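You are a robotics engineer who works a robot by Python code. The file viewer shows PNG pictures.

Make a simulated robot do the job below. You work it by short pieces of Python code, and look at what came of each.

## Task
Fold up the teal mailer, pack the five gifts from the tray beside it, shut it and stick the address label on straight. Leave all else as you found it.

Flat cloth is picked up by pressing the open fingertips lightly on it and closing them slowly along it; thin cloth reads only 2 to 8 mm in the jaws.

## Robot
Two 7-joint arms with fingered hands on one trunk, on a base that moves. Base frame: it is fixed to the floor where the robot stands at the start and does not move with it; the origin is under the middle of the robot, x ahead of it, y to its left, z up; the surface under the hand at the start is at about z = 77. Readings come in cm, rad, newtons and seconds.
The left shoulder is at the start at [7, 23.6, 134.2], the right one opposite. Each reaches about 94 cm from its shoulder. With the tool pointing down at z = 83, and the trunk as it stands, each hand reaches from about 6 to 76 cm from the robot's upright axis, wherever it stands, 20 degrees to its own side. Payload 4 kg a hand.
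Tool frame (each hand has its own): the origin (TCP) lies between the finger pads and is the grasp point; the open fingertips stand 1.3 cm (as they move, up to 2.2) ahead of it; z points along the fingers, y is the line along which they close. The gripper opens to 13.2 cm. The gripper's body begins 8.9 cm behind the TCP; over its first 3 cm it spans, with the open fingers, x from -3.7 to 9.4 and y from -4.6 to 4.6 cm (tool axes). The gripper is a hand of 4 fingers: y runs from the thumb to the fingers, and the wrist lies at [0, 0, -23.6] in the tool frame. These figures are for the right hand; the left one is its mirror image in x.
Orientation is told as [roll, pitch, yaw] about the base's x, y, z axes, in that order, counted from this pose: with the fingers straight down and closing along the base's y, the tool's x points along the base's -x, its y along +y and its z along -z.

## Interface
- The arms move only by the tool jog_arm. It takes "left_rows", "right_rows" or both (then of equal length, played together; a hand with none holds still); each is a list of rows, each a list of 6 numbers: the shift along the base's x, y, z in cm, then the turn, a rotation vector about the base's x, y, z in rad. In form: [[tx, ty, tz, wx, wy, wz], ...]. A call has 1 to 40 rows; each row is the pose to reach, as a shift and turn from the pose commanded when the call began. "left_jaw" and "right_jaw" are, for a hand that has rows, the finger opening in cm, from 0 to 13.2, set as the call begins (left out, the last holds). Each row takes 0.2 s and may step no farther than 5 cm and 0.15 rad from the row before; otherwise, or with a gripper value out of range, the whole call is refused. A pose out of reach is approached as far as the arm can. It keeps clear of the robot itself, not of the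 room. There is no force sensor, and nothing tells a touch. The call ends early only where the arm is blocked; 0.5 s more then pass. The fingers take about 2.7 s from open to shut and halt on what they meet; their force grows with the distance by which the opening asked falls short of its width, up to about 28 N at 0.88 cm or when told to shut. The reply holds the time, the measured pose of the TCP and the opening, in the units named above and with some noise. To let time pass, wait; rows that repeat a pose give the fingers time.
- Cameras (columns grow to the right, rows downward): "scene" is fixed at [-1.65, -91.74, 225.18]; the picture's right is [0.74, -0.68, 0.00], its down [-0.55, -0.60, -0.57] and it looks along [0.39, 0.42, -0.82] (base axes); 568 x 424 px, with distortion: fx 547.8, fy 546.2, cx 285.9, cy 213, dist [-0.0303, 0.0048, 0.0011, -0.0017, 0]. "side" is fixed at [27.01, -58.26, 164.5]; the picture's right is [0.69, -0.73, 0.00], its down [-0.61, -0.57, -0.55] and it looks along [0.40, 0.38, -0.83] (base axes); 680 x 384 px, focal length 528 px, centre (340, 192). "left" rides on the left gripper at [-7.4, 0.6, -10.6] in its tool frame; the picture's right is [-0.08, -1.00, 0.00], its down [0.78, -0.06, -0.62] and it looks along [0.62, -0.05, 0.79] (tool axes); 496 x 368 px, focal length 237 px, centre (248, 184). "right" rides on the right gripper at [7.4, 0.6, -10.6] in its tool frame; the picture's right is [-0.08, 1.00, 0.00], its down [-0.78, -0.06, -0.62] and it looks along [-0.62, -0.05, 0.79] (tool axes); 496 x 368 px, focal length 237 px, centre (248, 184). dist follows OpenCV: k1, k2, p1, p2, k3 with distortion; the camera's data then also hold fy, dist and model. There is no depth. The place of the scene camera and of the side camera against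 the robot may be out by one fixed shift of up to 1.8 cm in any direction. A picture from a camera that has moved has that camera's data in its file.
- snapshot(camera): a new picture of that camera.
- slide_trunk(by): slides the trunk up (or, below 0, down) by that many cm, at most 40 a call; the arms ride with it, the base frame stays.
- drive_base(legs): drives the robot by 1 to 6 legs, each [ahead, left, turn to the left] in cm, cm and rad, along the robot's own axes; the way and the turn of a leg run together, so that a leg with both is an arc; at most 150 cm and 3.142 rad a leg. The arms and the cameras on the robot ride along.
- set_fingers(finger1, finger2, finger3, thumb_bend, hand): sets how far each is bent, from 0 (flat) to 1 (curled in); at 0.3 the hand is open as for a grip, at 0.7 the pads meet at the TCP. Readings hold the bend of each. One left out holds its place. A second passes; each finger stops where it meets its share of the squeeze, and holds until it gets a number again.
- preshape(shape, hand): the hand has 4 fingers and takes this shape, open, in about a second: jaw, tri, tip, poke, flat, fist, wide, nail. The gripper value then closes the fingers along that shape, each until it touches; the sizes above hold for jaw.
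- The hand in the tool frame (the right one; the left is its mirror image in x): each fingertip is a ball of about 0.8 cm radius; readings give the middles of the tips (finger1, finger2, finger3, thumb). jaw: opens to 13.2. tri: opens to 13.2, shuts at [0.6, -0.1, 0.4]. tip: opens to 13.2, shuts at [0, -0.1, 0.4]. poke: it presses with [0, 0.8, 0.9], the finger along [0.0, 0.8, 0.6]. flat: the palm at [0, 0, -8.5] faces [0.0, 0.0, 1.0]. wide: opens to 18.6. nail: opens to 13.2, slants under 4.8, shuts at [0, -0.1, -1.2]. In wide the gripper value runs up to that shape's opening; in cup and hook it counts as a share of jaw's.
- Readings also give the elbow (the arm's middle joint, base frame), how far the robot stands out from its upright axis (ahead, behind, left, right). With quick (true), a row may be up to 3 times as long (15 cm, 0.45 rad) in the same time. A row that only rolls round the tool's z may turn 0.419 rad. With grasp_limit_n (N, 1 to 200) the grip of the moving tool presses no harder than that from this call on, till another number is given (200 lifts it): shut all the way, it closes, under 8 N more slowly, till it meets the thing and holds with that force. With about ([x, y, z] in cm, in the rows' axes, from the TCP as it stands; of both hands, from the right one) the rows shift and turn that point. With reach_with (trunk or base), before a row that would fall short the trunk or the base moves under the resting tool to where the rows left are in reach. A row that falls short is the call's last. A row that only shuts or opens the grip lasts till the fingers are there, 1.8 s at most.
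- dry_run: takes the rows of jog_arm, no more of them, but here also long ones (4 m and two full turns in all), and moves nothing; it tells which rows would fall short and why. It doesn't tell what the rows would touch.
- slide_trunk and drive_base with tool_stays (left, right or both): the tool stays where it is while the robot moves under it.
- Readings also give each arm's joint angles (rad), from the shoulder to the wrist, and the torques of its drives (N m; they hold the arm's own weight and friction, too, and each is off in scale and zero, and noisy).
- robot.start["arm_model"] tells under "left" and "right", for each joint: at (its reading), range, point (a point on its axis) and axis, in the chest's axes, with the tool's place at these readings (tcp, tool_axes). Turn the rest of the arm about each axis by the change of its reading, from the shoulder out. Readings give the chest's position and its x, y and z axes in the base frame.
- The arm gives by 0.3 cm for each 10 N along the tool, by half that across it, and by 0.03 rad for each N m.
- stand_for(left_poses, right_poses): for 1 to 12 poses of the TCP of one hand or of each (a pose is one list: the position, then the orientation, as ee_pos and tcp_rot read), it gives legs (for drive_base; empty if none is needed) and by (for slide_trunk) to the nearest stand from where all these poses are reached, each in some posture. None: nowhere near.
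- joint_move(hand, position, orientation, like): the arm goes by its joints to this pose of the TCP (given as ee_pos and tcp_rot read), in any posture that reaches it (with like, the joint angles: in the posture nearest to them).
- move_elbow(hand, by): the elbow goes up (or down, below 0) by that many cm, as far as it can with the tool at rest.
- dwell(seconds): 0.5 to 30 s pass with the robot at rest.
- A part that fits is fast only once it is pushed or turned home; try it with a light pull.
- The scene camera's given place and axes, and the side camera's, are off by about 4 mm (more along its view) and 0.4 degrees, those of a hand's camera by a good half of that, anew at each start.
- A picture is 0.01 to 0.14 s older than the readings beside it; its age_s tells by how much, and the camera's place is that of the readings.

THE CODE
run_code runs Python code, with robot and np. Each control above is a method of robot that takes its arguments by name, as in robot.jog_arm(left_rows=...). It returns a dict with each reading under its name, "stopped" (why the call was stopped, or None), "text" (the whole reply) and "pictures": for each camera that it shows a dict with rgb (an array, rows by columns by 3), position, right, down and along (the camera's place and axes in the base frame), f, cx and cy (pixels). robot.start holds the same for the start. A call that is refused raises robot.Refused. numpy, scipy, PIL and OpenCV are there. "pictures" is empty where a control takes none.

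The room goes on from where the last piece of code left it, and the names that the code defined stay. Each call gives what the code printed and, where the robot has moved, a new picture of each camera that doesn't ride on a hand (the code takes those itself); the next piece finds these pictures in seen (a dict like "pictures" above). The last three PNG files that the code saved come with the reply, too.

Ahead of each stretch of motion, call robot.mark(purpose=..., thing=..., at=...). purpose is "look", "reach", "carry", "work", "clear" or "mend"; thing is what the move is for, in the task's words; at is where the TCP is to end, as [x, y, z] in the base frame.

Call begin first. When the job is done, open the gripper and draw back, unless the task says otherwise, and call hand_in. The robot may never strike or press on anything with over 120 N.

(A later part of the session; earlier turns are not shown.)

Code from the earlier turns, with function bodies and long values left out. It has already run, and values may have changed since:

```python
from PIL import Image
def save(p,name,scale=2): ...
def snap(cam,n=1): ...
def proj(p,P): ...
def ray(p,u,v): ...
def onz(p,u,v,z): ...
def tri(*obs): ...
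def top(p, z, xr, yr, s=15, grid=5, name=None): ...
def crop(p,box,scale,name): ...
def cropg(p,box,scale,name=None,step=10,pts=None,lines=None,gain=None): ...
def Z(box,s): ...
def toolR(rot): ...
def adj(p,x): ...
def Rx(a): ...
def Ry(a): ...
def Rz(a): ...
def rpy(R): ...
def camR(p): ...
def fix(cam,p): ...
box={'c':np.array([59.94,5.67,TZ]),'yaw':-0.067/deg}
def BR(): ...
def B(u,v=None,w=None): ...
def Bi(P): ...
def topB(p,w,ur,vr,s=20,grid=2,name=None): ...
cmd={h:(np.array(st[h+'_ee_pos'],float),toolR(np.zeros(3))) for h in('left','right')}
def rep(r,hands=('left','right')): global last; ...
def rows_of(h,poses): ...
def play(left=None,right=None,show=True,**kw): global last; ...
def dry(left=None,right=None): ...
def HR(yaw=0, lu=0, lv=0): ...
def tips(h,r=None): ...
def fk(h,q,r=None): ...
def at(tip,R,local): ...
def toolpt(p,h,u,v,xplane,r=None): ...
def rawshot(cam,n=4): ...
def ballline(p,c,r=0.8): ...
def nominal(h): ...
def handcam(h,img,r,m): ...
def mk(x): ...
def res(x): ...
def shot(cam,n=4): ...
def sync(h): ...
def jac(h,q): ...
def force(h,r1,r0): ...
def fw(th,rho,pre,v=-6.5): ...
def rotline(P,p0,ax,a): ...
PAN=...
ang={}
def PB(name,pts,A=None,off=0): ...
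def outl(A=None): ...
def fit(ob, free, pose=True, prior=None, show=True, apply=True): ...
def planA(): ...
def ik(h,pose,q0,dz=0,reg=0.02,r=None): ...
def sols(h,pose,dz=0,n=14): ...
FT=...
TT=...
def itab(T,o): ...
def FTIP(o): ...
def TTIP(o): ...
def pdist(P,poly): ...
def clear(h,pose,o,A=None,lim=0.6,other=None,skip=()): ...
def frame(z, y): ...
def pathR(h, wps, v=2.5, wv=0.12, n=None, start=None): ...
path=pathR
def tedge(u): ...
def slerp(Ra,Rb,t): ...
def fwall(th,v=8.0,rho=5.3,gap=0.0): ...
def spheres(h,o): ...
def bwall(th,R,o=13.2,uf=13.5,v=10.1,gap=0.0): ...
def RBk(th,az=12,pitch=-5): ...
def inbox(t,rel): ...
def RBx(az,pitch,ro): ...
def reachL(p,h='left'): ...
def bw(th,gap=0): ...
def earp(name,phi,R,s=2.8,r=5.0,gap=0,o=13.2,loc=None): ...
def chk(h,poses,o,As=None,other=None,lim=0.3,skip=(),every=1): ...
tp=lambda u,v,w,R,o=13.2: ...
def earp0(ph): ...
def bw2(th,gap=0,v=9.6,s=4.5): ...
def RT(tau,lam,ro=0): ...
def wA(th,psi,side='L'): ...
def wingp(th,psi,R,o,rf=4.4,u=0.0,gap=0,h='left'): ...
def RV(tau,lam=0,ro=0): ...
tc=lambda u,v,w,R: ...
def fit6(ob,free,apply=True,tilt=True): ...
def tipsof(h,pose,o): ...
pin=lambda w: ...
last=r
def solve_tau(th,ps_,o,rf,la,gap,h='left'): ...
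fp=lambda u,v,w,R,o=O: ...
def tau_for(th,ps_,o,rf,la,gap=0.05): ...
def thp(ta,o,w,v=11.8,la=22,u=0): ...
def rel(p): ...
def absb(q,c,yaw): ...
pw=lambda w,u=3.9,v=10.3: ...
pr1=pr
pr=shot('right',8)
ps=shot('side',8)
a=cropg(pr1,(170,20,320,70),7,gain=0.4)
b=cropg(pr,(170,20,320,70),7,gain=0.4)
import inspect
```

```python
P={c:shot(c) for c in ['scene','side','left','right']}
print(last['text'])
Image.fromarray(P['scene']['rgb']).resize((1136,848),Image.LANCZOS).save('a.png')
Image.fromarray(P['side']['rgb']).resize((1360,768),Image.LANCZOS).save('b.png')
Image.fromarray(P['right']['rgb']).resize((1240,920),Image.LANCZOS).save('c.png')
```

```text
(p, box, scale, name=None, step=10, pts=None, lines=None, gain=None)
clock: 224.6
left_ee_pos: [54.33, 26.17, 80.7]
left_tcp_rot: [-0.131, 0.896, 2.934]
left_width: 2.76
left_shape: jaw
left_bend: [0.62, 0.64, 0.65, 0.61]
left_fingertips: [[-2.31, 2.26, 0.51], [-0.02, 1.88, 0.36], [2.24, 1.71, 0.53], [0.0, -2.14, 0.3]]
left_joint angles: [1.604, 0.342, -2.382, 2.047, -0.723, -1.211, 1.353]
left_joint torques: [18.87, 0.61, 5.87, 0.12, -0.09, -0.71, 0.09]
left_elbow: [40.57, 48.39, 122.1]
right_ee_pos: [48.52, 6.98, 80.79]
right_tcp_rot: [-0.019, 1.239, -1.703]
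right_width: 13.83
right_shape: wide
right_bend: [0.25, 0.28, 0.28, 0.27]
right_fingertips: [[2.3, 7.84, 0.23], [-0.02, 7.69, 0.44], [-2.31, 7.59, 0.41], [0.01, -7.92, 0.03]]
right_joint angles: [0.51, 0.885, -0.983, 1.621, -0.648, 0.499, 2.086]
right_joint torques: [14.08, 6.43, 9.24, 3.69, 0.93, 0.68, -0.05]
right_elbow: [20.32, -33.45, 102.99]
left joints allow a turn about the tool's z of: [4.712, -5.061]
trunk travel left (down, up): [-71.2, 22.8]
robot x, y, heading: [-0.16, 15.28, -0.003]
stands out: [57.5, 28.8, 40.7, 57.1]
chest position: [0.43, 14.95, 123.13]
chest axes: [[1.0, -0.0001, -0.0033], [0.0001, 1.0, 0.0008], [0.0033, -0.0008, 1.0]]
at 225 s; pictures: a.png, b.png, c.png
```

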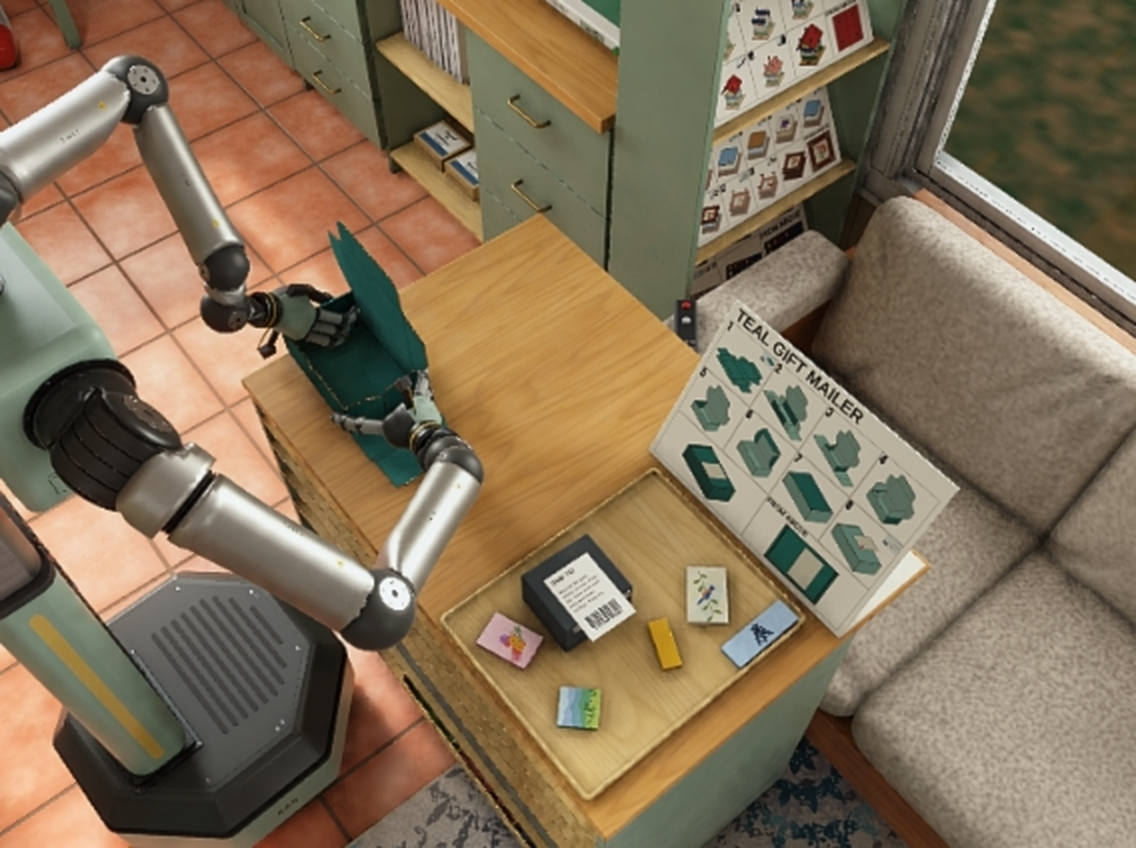

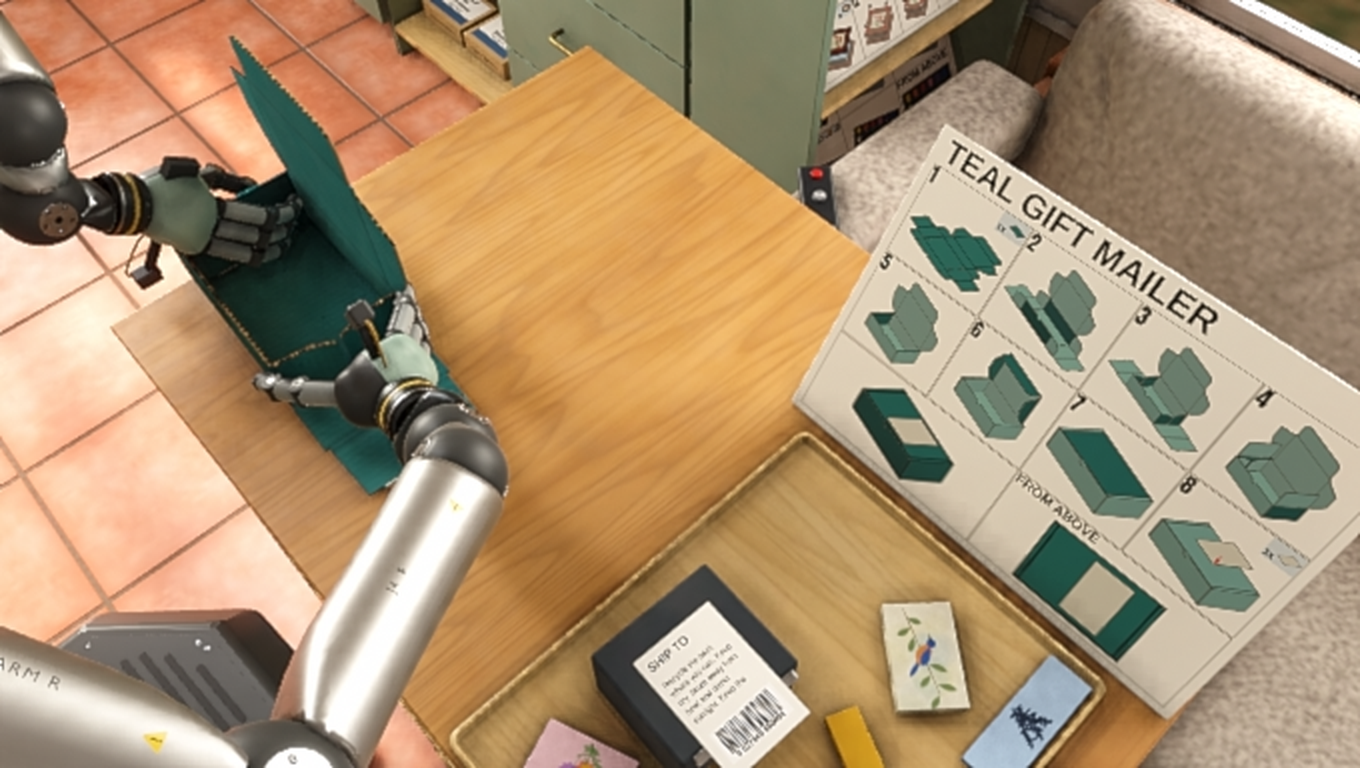

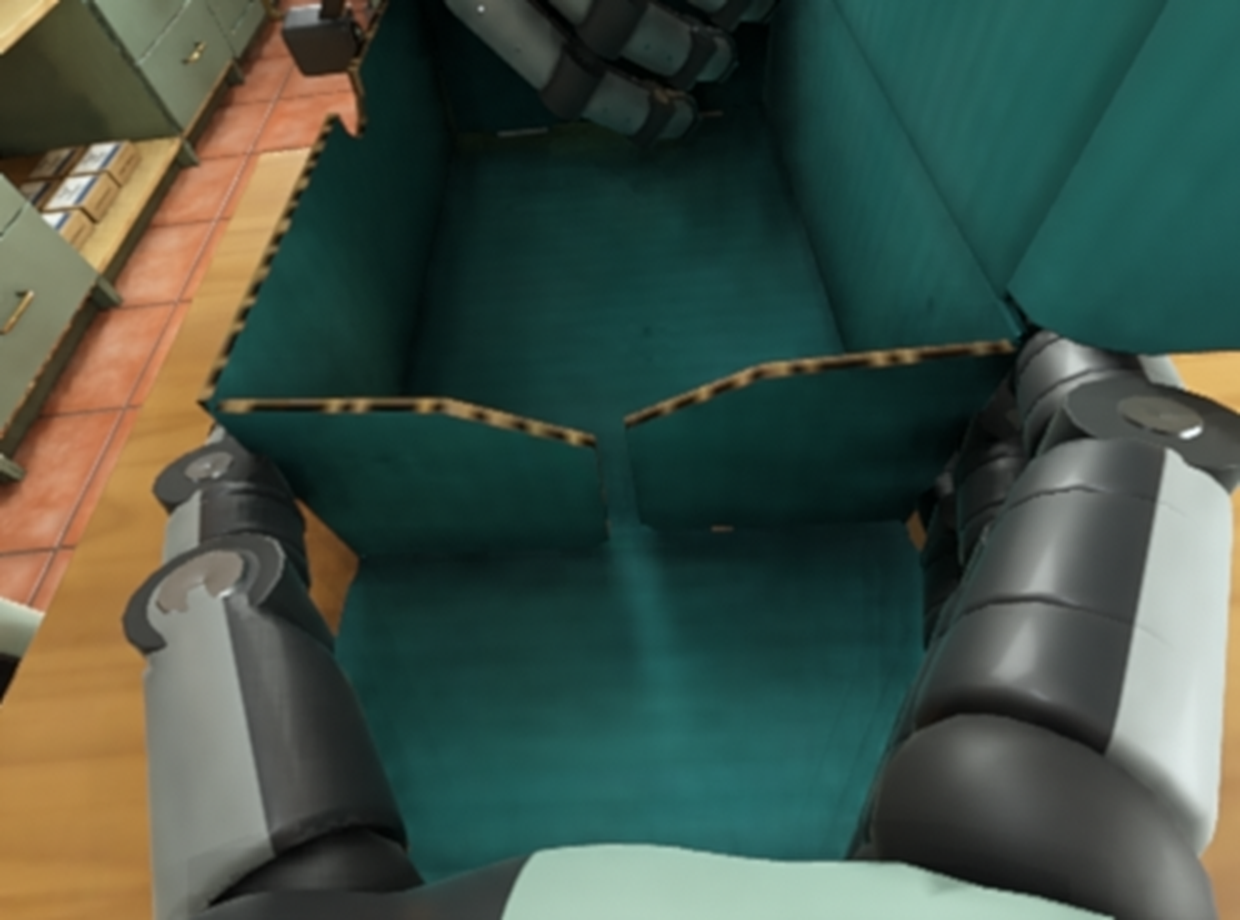

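```python
for o in (13.2,6,2.8,0): print(o,np.round(itab(FT,o),2).tolist(),np.round(itab(TT,o),2).tolist())
Rq=RT(92,58)
pq=lambda w,u=3.2,v=10.6:(B([u,v,w]),Rq)
ps=path('left',[pq(6.5)],v=1.0)
print(len(ps)); chk('left',ps,2.6,lim=0.5)
print(tipsof('left',pq(6.5),2.6)); print(tipsof('left',pq(4.8),0.8))
print(clear('left',pq(4.6),0.8,lim=0.8))
dry(ps+[pq(5),pq(3.8)])
print(np.round(Bi(tips('left')),2), np.round(Bi(tips('right')),2))
```

```text
13.2 [[2.6, -8.9], [5.93, -4.8], [7.13, -1.49], [7.39, 0.48]] [[-3.2, -9.0], [-5.8, -4.57], [-7.16, -1.56], [-7.55, 0.45]]
6 [[2.6, -8.9], [5.45, -4.67], [4.99, -1.38], [3.79, 0.53]] [[-3.2, -9.0], [-5.74, -4.49], [-4.49, -1.49], [-3.97, 0.42]]
2.8 [[2.6, -8.9], [4.6, -4.42], [3.54, -1.28], [2.18, 0.5]] [[-3.2, -9.0], [-5.1, -4.28], [-3.26, -1.34], [-2.37, 0.42]]
0 [[2.6, -8.9], [3.8, -4.3], [2.3, -1.2], [0.8, 0.5]] [[-3.2, -9.0], [-4.3, -4.2], [-2.1, -1.3], [-1.0, 0.4]]
4
0 [ 3.8 10.5  4.1] {'body/F': 0.12, 'f3tip/Bk': 0.28, 'body/eFL': 0.45, 'body/oL': 0.34, 'body/sL': -0.13, 'f1mid/iL': -0.16, 'f1dist/iL': -0.88, 'f1tip/iL': 0.49, 'f2dist/iL': -0.73, 'f2tip/iL': -0.66, 'f3dist/iL': 0.42, 'f3tip/iL': 0.0, 'body/iL': -0.13}
1 [ 3.6 10.5  5. ] {'body/sL': 0.47, 'f1mid/iL': 0.32, 'f1dist/iL': -0.94, 'f1tip/iL': -0.04, 'f2dist/iL': -0.2, 'f2tip/iL': -0.61, 'body/iL': 0.47}
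2 [ 3.3 10.6  5.9] {'f1dist/iL': -0.83, 'f1tip/iL': -0.57, 'f2dist/iL': 0.32, 'f2tip/iL': -0.08}
3 [ 3.2 10.6  6.5] {'f1dist/iL': -0.51, 'f1tip/iL': -0.89, 'f2tip/iL': 0.24}
(array([[ 2.405,  8.601,  4.213],
       [ 3.624,  8.533,  6.163],
       [ 4.843,  8.465,  8.112],
       [ 3.552, 12.877,  6.36 ]]), array([0.8 , 0.8 , 0.8 , 0.87]))
(array([[ 2.405,  9.485,  2.544],
       [ 3.624,  9.417,  4.494],
       [ 4.843,  9.349,  6.443],
       [ 3.543, 11.997,  4.634]]), array([0.8 , 0.8 , 0.8 , 0.87]))
{'f1prox/F': 0.06, 'body/F': -0.21, 'body/eFL': 0.07, 'f1dist/eBL': 0.47, 'f1tip/eBL': 0.12, 'f2dist/eBL': 0.54, 'f2tip/eBL': 0.18, 'f3dist/eBL': 0.61, 'f3tip/eBL': 0.25, 'thdist/eBL': 0.76, 'thtip/eBL': 0.53, 'f1tip/oL': 0.49, 'f2tip/oL': 0.63, 'f3tip/oL': 0.76, 'thdist/oL': 0.3, 'thtip/oL': 0.08, 'body/oL': -0.03, 'f3dist/sL': 0.68, 'f3tip/sL': 0.46, 'body/sL': -0.44, 'f1mid/iL': -0.57, 'f1dist/iL': -0.91, 'f2mid/iL': 0.58, 'f2dist/iL': -0.72, 'f2tip/iL': -0.26, 'f3dist/iL': 0.02, 'f3tip/iL': -0.39, 'body/iL': -0.44}
every row is in reach
left fingertips at the last pose, as now bent (base frame): [[52.5, 23.9, 78.6], [53.8, 24.3, 80.6], [55.0, 24.2, 82.6], [54.1, 28.8, 80.8]]
[[ 2.92  8.36  1.3 ]
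 [ 4.23  8.59  3.21]
 [ 5.77  8.62  4.88]
 [ 4.2  12.59  3.59]] [[ 8.05 -8.36  5.74]
 [ 7.88 -8.91  3.48]
 [ 7.76 -9.69  1.33]
 [-7.73 -9.14  3.74]]
at 225 s; pictures: scene, side
```

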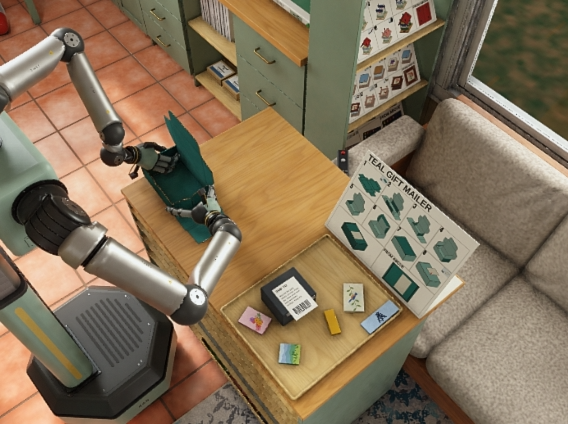

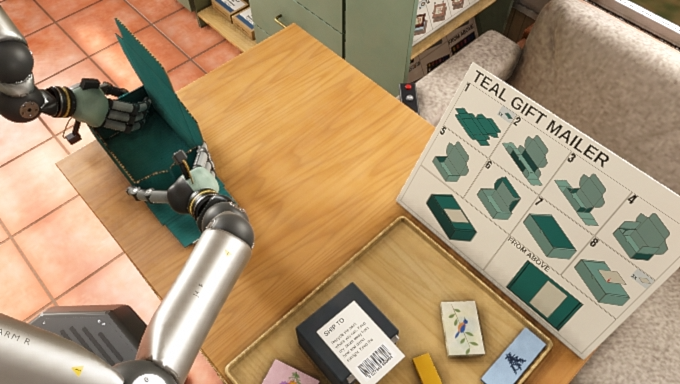

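```python
robot.mark(purpose='work',thing='left inner wall of the teal mailer',at=list(map(float,B([3.7,10.6,4.2]))))
r0=last
r=play(path('left',[pw(6.6,u=3.7,v=10.65)],v=1.1))
r=robot.set_fingers(finger3=0.85,hand='left'); rep(r,['left']); rA=r
print(r['left_bend'],r['left_fingertips']); print(np.round(Bi(tips('left')),2))
P={c:shot(c) for c in ['side','right','left']}
cropg(P['side'],(70,60,190,160),8,'a.png',gain=1.5)
cropg(P['right'],(150,0,340,90),6,'b.png',gain=2.5)
Image.fromarray(P['left']['rgb']).resize((992,736),Image.LANCZOS).save('c.png')
```

```text
left pos [54.11 26.47 83.72] err [0.02 0.07 0.02] roterr [-0.007  0.003 -0.002] w 2.84 box [ 3.71 10.72  6.62]
   q [1.609, 0.414, -2.272, 2.114, -0.885, -1.211, 1.4] tau [18.83, 0.17, 6.78, 0.0, -0.08, -0.67, 0.07]
['clock: 226.2', "left joints allow a turn about the tool's z of: [4.887, -5.061]"]
left pos [54.1  26.45 83.7 ] err [0.01 0.05 0.  ] roterr [-0.007  0.003 -0.004] w 3.68 box [ 3.7 10.7  6.6]
   q [1.609, 0.412, -2.274, 2.114, -0.885, -1.211, 1.4] tau [18.38, 1.16, 7.14, -0.02, -0.31, -0.7, 0.11]
['clock: 227.5']
[0.61, 0.62, 0.81, 0.61] [[-2.32, 2.34, 0.45], [0.02, 2.15, 0.57], [2.33, -1.03, -1.13], [0.04, -2.42, 0.44]]
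[[ 2.61  8.54  4.32]
 [ 4.15  8.58  6.09]
 [ 4.26 11.52  9.2 ]
 [ 4.08 13.13  6.55]]
at 227 s; pictures: scene, side, a.png, b.png, c.png
```

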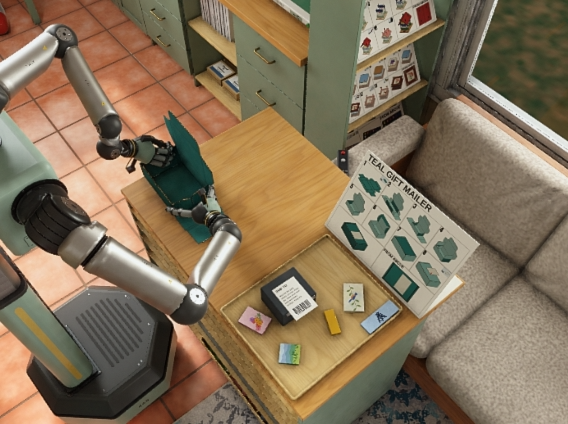

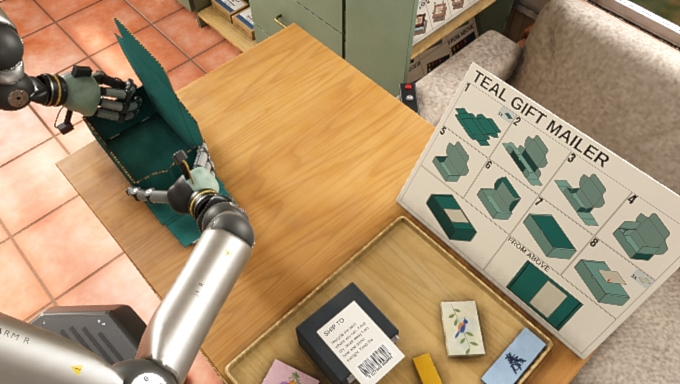

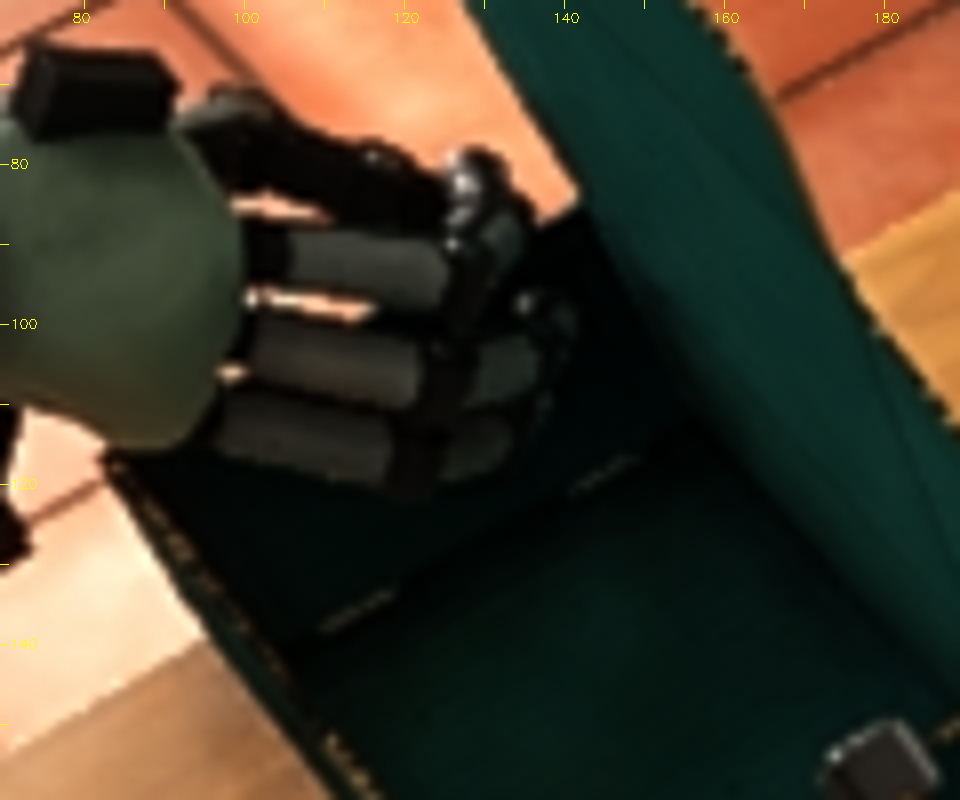

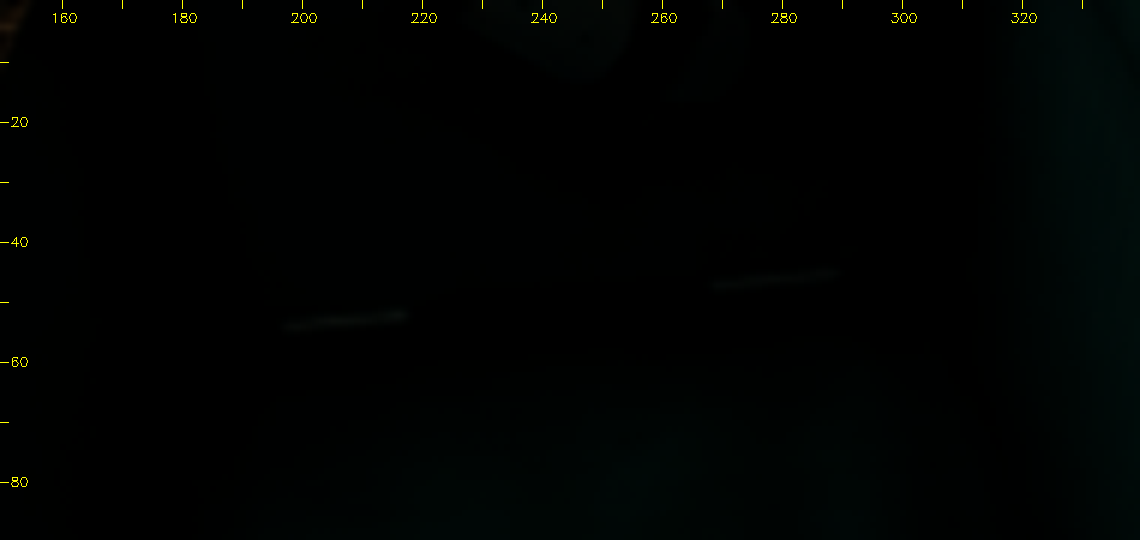

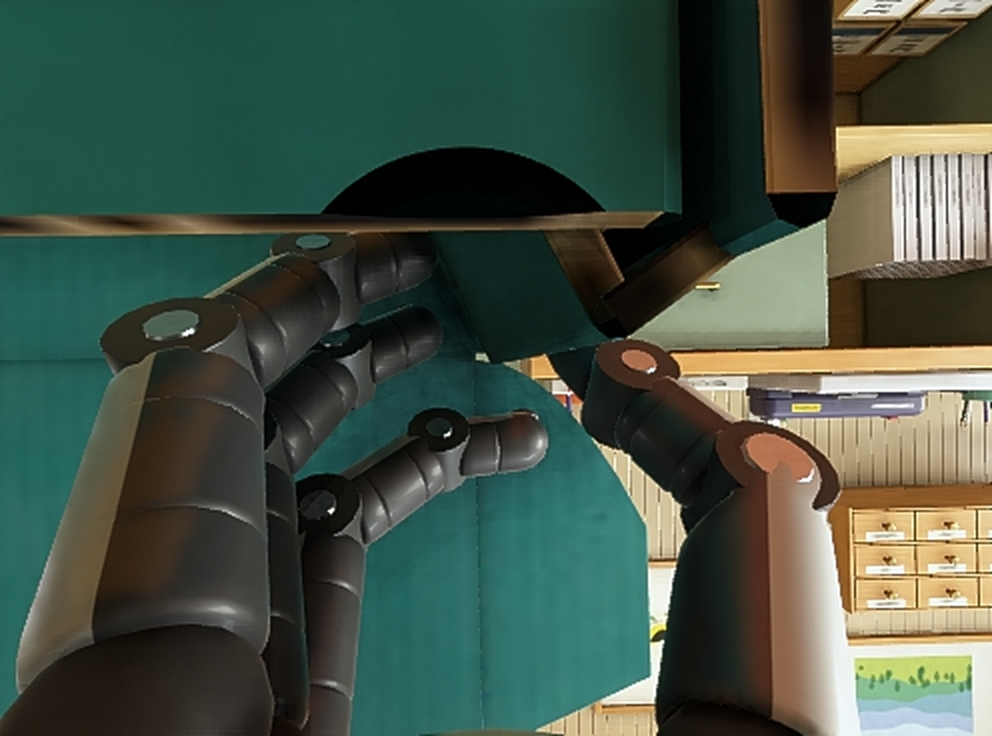

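```python
r=play(path('left',[pw(5.3,u=3.7,v=10.65)],v=0.7),[cmd['right']],right_jaw=14.3); rB=r
print('F',force('left',rB,rA).round(1))
r=robot.set_fingers(finger1=0.74,finger2=0.74,thumb_bend=0.72,hand='left'); rep(r); rC=r
print(r['left_bend'],r['left_fingertips']); print(np.round(Bi(tips('left')),2)); print('F',force('left',r,rA).round(1))
P={c:shot(c) for c in ['side','right','left']}
cropg(P['side'],(70,60,190,160),8,'a.png',gain=0.6)
cropg(P['right'],(150,0,340,90),6,'b.png',gain=0.5)
Image.fromarray(P['left']['rgb']).resize((992,736),Image.LANCZOS).save('c.png')
```

```text
left pos [54.02 26.44 82.32] err [-0.07  0.04 -0.08] roterr [-0.007  0.003 -0.002] w 3.71 box [ 3.62 10.68  5.22]
   q [1.611, 0.384, -2.334, 2.089, -0.794, -1.218, 1.368] tau [19.04, 1.09, 6.41, -0.02, -0.35, -0.58, 0.08]
right pos [48.52  6.98 80.8 ] err [ 0.11 -0.06  0.1 ] roterr [0.003 0.006 0.002] w 14.61 box [ 0.19 -9.25  3.7 ]
   q [0.513, 0.881, -0.986, 1.614, -0.651, 0.504, 2.08] tau [13.94, 7.43, 9.36, 3.94, 1.1, 0.44, -0.04]
['clock: 228.6', "left joints allow a turn about the tool's z of: [4.712, -5.061]", "right joints allow a turn about the tool's z of: [1.222, -5.76]"]
F [-0.  -0.5  0.1]
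left pos [54.27 26.54 82.46] err [0.18 0.14 0.06] roterr [-0.004  0.001  0.   ] w 2.3 box [ 3.86 10.8   5.36]
   q [1.609, 0.386, -2.33, 2.086, -0.799, -1.22, 1.368] tau [16.63, -1.61, 7.43, 1.07, 0.78, -0.13, 0.14]
right pos [48.41  6.93 80.64] err [-0.   -0.11 -0.06] roterr [-0.002  0.006  0.001] w 13.95 box [ 0.08 -9.31  3.54]
   q [0.513, 0.885, -0.986, 1.614, -0.651, 0.506, 2.08] tau [13.88, 4.99, 9.23, 4.12, 1.31, 0.5, -0.09]
['clock: 229.9']
[0.65, 0.7, 0.85, 0.69] [[-2.27, 1.56, 0.4], [0.01, 1.04, 0.26], [2.26, -1.39, -1.7], [-0.04, -1.55, 0.58]]
[[ 2.78  9.42  3.2 ]
 [ 4.07  9.78  5.12]
 [ 3.91 11.95  8.29]
 [ 4.29 12.38  5.1 ]]
F [-0.6  5.8  4. ]
at 230 s; pictures: scene, side, a.png, b.png, c.png
```

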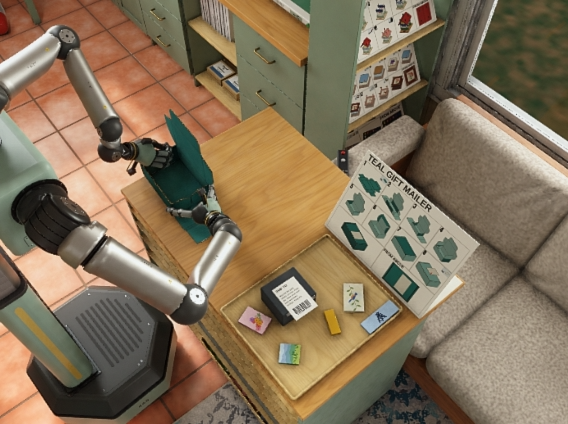

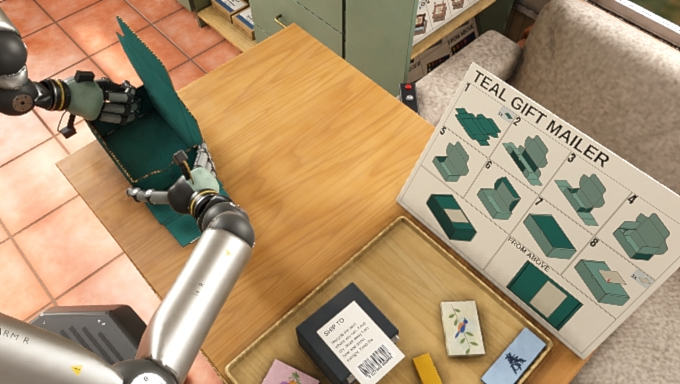

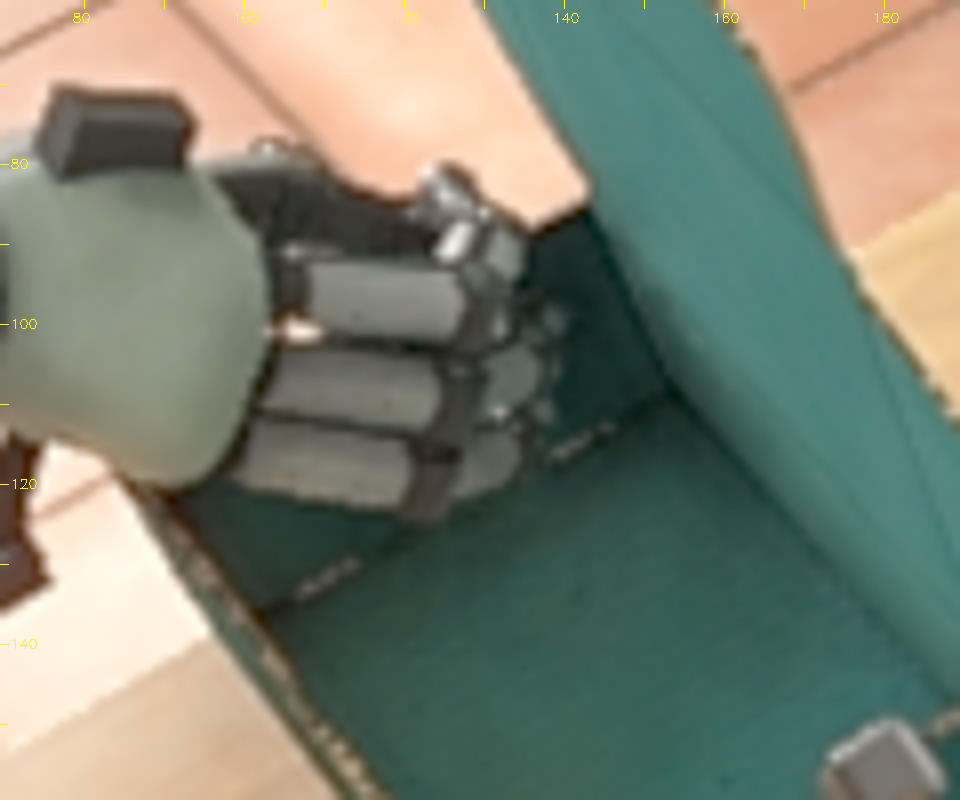

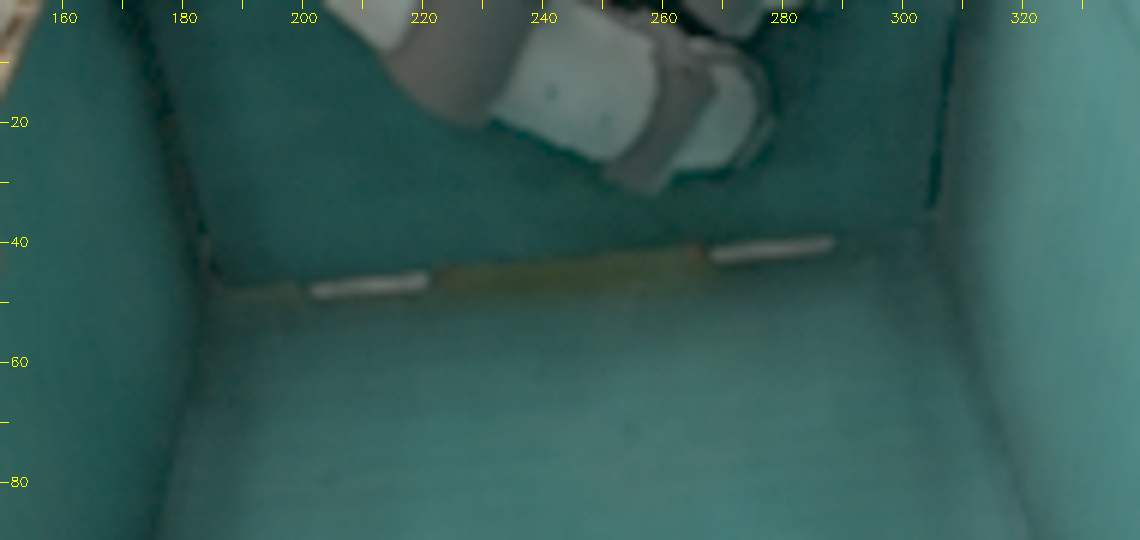

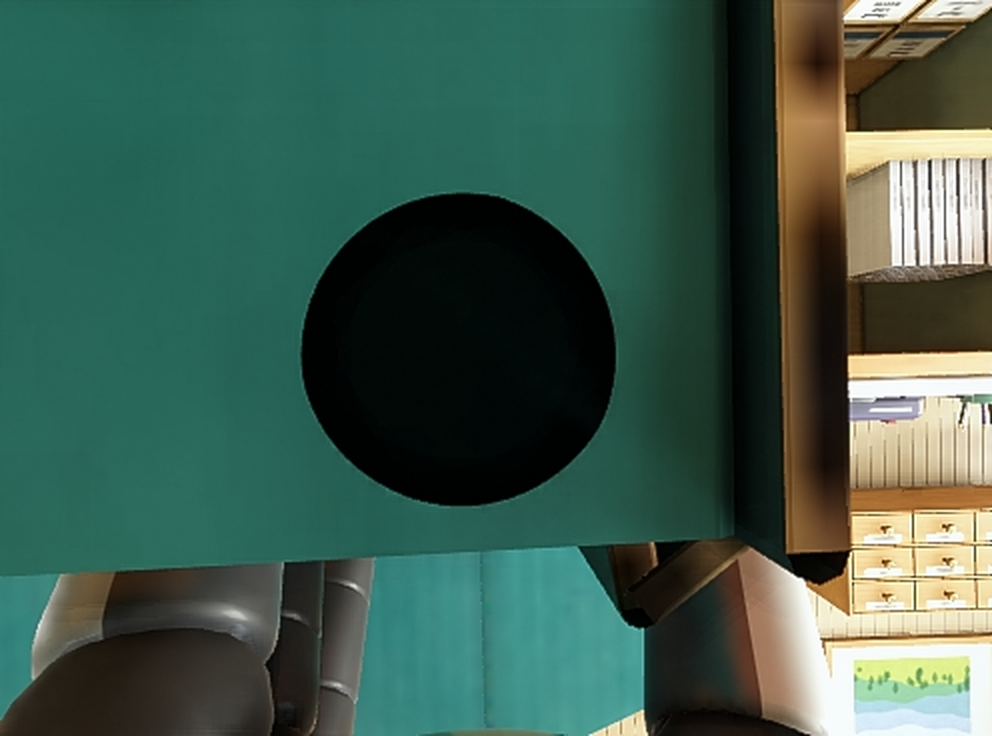

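```python
r=play(path('left',[pw(4.15,u=3.9,v=10.95)],v=0.25)+[pw(4.15,u=3.9,v=10.95)]*2); rD=r
print(r['left_bend'],r['left_fingertips']); print(np.round(Bi(tips('left')),2)); print('F',force('left',r,rA).round(1))
P={c:shot(c) for c in ['side','right','left']}
cropg(P['side'],(70,60,190,160),8,'a.png',gain=0.6)
cropg(P['right'],(150,0,340,90),6,'b.png',gain=0.5)
Image.fromarray(P['left']['rgb']).resize((992,736),Image.LANCZOS).save('c.png')
```

```text
left pos [54.34 26.59 81.96] err [ 0.02 -0.09  0.71] roterr [-0.005 -0.007 -0.003] w 2.15 box [ 3.93 10.86  4.86]
   q [1.627, 0.361, -2.384, 2.07, -0.723, -1.215, 1.344] tau [12.61, 0.82, 3.55, -0.86, -0.27, 1.56, 0.21]
['clock: 231.8', "left joints allow a turn about the tool's z of: [4.712, -5.061]"]
[0.66, 0.71, 0.85, 0.7] [[-2.27, 1.56, 0.4], [-0.02, 0.83, 0.25], [2.29, -1.43, -1.68], [0.01, -1.3, 0.49]]
[[ 2.86  9.48  2.69]
 [ 4.11 10.05  4.62]
 [ 3.99 12.05  7.81]
 [ 4.32 12.18  4.68]]
F [-4.2  1.2 15.6]
at 232 s; pictures: scene, side, a.png, b.png, c.png
```

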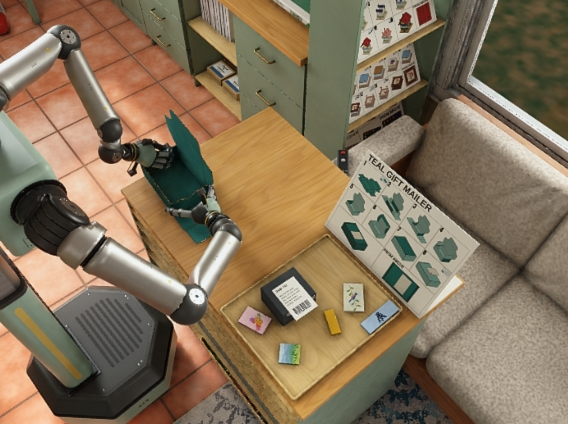

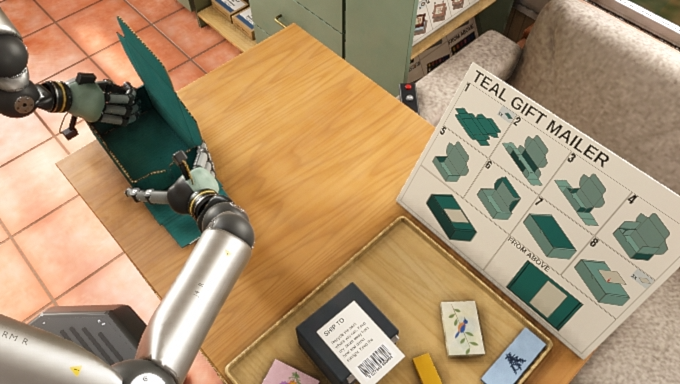

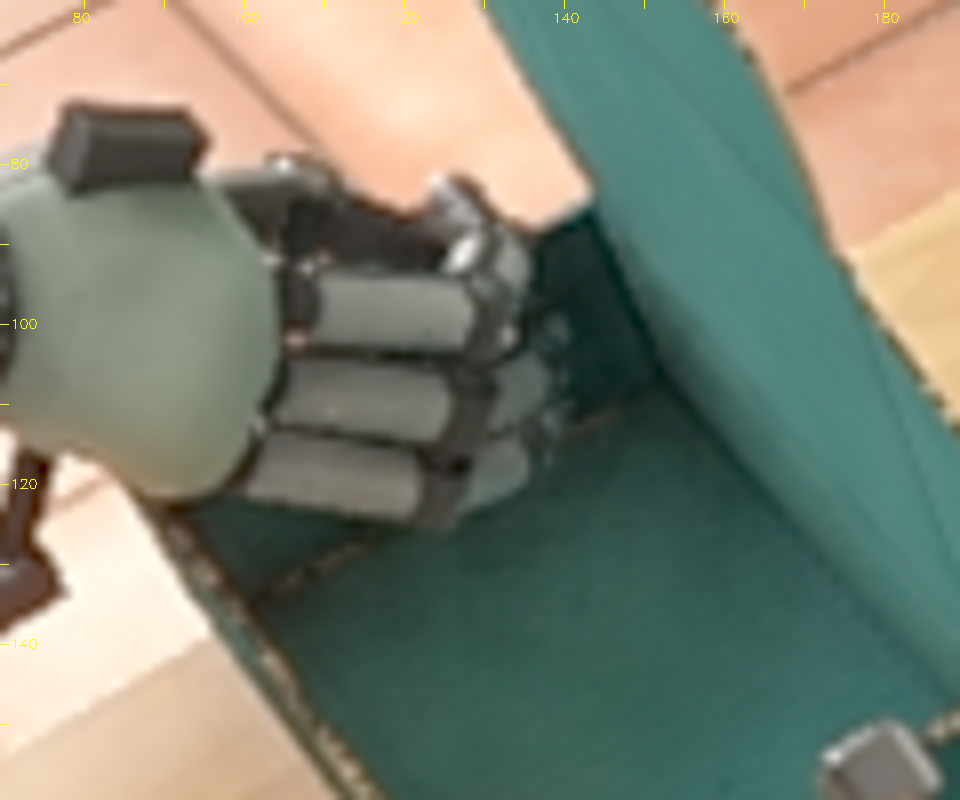

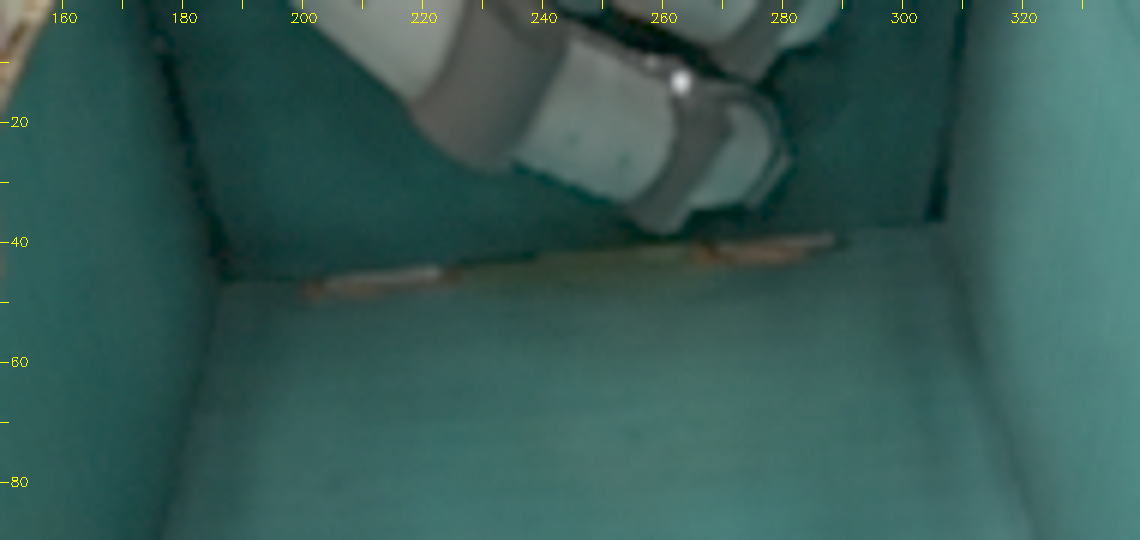

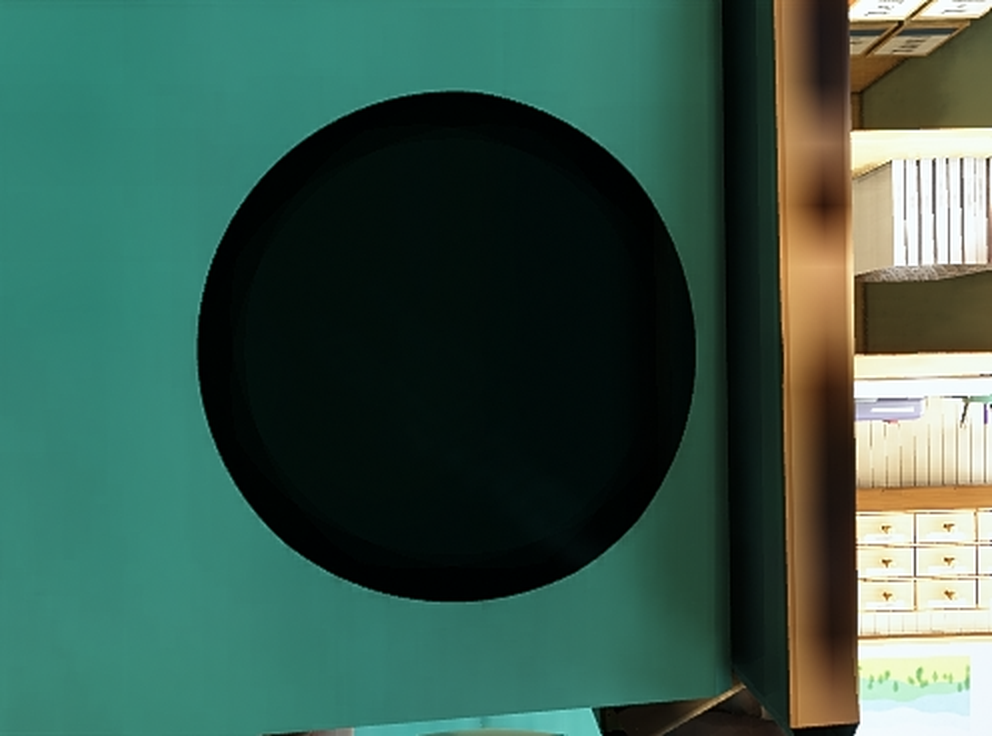

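```python
r=play(path('left',[pw(3.45,u=4.0,v=11.0)],v=0.25)+[pw(3.45,u=4.0,v=11.0)]*1); rE=r
print(r['left_bend'],r['left_fingertips']); print(np.round(Bi(tips('left')),2)); print('F',force('left',r,rA).round(1))
P={c:shot(c) for c in ['side','right','left']}
cropg(P['side'],(70,60,190,160),8,'a.png',gain=0.6)
cropg(P['right'],(150,0,340,90),6,'b.png',gain=0.5)
Image.fromarray(P['left']['rgb']).resize((992,736),Image.LANCZOS).save('c.png')
```

```text
left pos [54.42 26.53 81.84] err [-0.01 -0.19  1.29] roterr [-0.005 -0.011 -0.001] w 2.21 box [ 4.01 10.81  4.74]
   q [1.609, 0.379, -2.381, 2.059, -0.66, -1.225, 1.271] tau [7.24, 2.14, 0.74, -0.41, -1.02, 3.2, 0.23]
['clock: 232.9', "left joints allow a turn about the tool's z of: [4.538, -5.061]"]
[0.66, 0.71, 0.86, 0.69] [[-2.27, 1.56, 0.4], [-0.02, 0.83, 0.25], [2.25, -1.53, -1.9], [0.03, -1.34, 0.51]]
[[ 2.95  9.42  2.57]
 [ 4.2  10.    4.5 ]
 [ 3.87 12.09  7.8 ]
 [ 4.44 12.17  4.57]]
F [-2.6 -1.1 24. ]
at 233 s; pictures: scene, side, a.png, b.png, c.png
```

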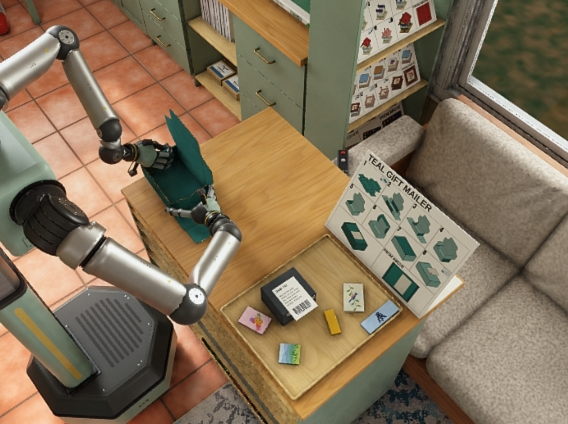

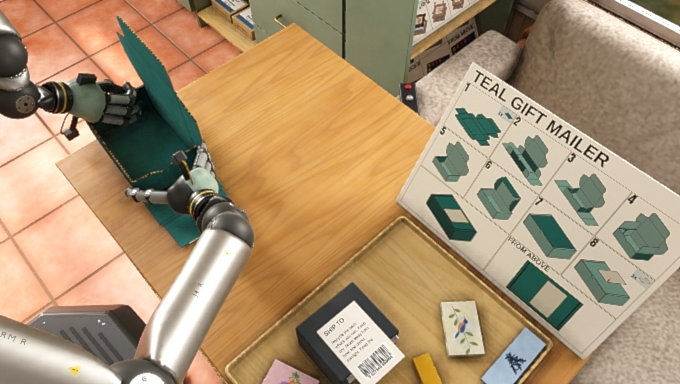

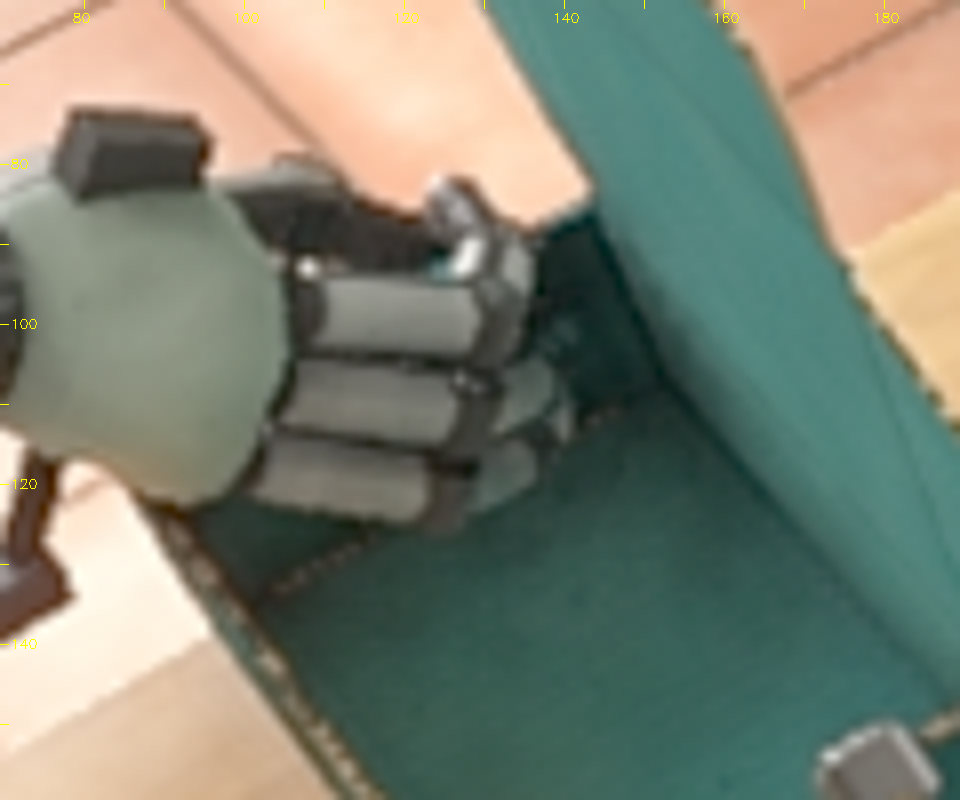

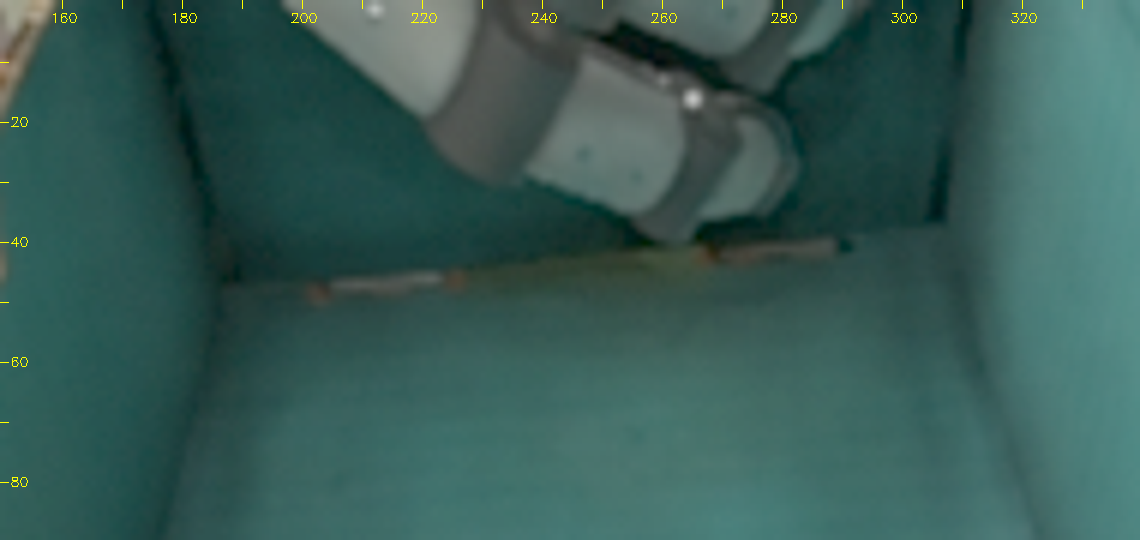

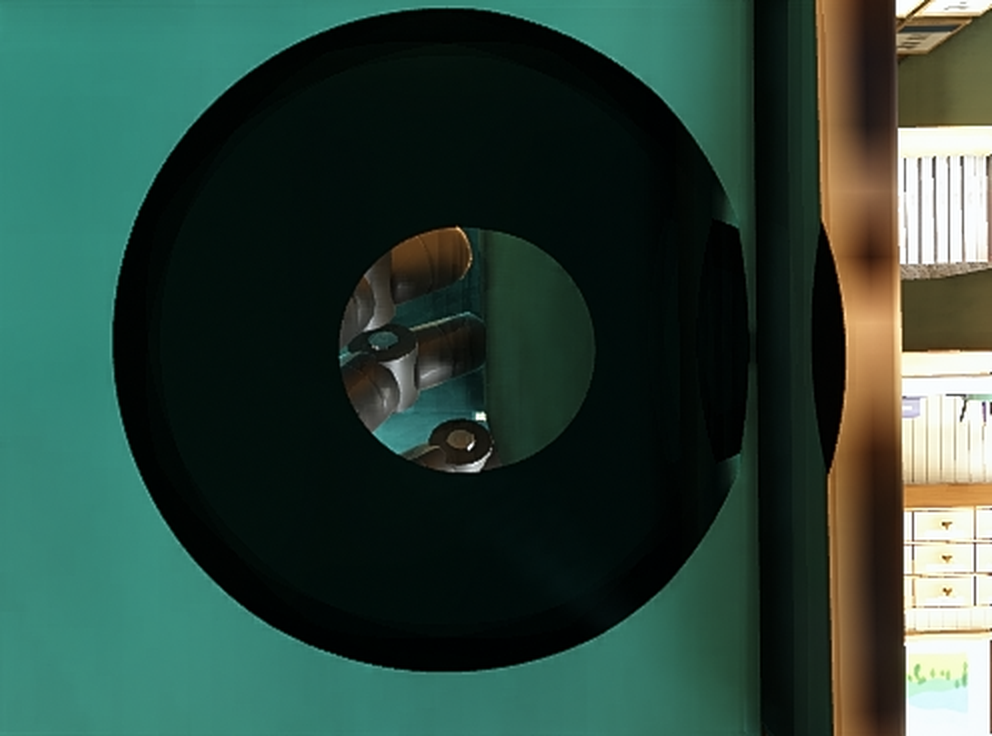

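```python
r=play(path('left',[pw(2.95,u=3.95,v=11.0)],v=0.25)); rF=r
print(np.round(Bi(tips('left')),2)); print('F',force('left',r,rA).round(1))
p1=shot('right'); im1=cropg(p1,(170,25,320,60),7,gain=0.5)
r=play(path('left',[pw(4.85,u=3.85,v=10.9)],v=0.8),show=False)
r=robot.set_fingers(finger1=0.6,finger2=0.62,thumb_bend=0.64,hand='left'); last=r
r=play(path('left',[pw(6.5,u=3.6,v=10.9)],v=0.8))
print(r['left_bend'],r['left_fingertips']); print(np.round(Bi(tips('left')),2)); print('F',force('left',r,rA).round(1))
P={c:shot(c) for c in ['side','right','left']}
cropg(P['side'],(70,60,190,160),8,'a.png',gain=0.6)
im2=cropg(P['right'],(170,25,320,60),7,gain=0.5)
Image.fromarray(np.vstack([im1,im2])).save('b.png')
Image.fromarray(P['left']['rgb']).resize((992,736),Image.LANCZOS).save('c.png')
```

```text
left pos [54.47 26.41 81.68] err [ 0.09 -0.32  1.63] roterr [-0.005 -0.02   0.   ] w 2.25 box [ 4.07 10.69  4.58]
   q [1.607, 0.372, -2.388, 2.051, -0.644, -1.23, 1.265] tau [0.65, 1.87, -2.82, -0.41, -1.46, 5.19, 0.35]
['clock: 233.7', "left joints allow a turn about the tool's z of: [4.538, -5.061]"]
[[ 3.04  9.31  2.4 ]
 [ 4.25 10.04  4.39]
 [ 3.93 12.06  7.77]
 [ 4.44 12.27  4.41]]
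F [-3.2 -1.4 36.5]
left pos [54.2  26.58 83.53] err [ 0.18 -0.08 -0.07] roterr [-0.005  0.005 -0.002] w 3.92 box [ 3.79 10.84  6.43]
   q [1.578, 0.461, -2.251, 2.115, -0.812, -1.23, 1.285] tau [18.11, -0.17, 7.28, 0.28, 0.29, -0.79, 0.14]
['clock: 237.4', "left joints allow a turn about the tool's z of: [4.712, -5.061]"]
[0.59, 0.63, 0.85, 0.64] [[-2.31, 2.47, 0.68], [0.0, 2.12, 0.24], [2.38, -1.39, -1.73], [0.0, -2.42, 0.59]]
[[ 2.89  8.56  4.  ]
 [ 3.97  8.73  6.11]
 [ 3.91 11.98  9.47]
 [ 4.26 13.28  6.26]]
F [-0.8  2.7  0.7]
at 237 s; pictures: scene, side, a.png, b.png, c.png
```

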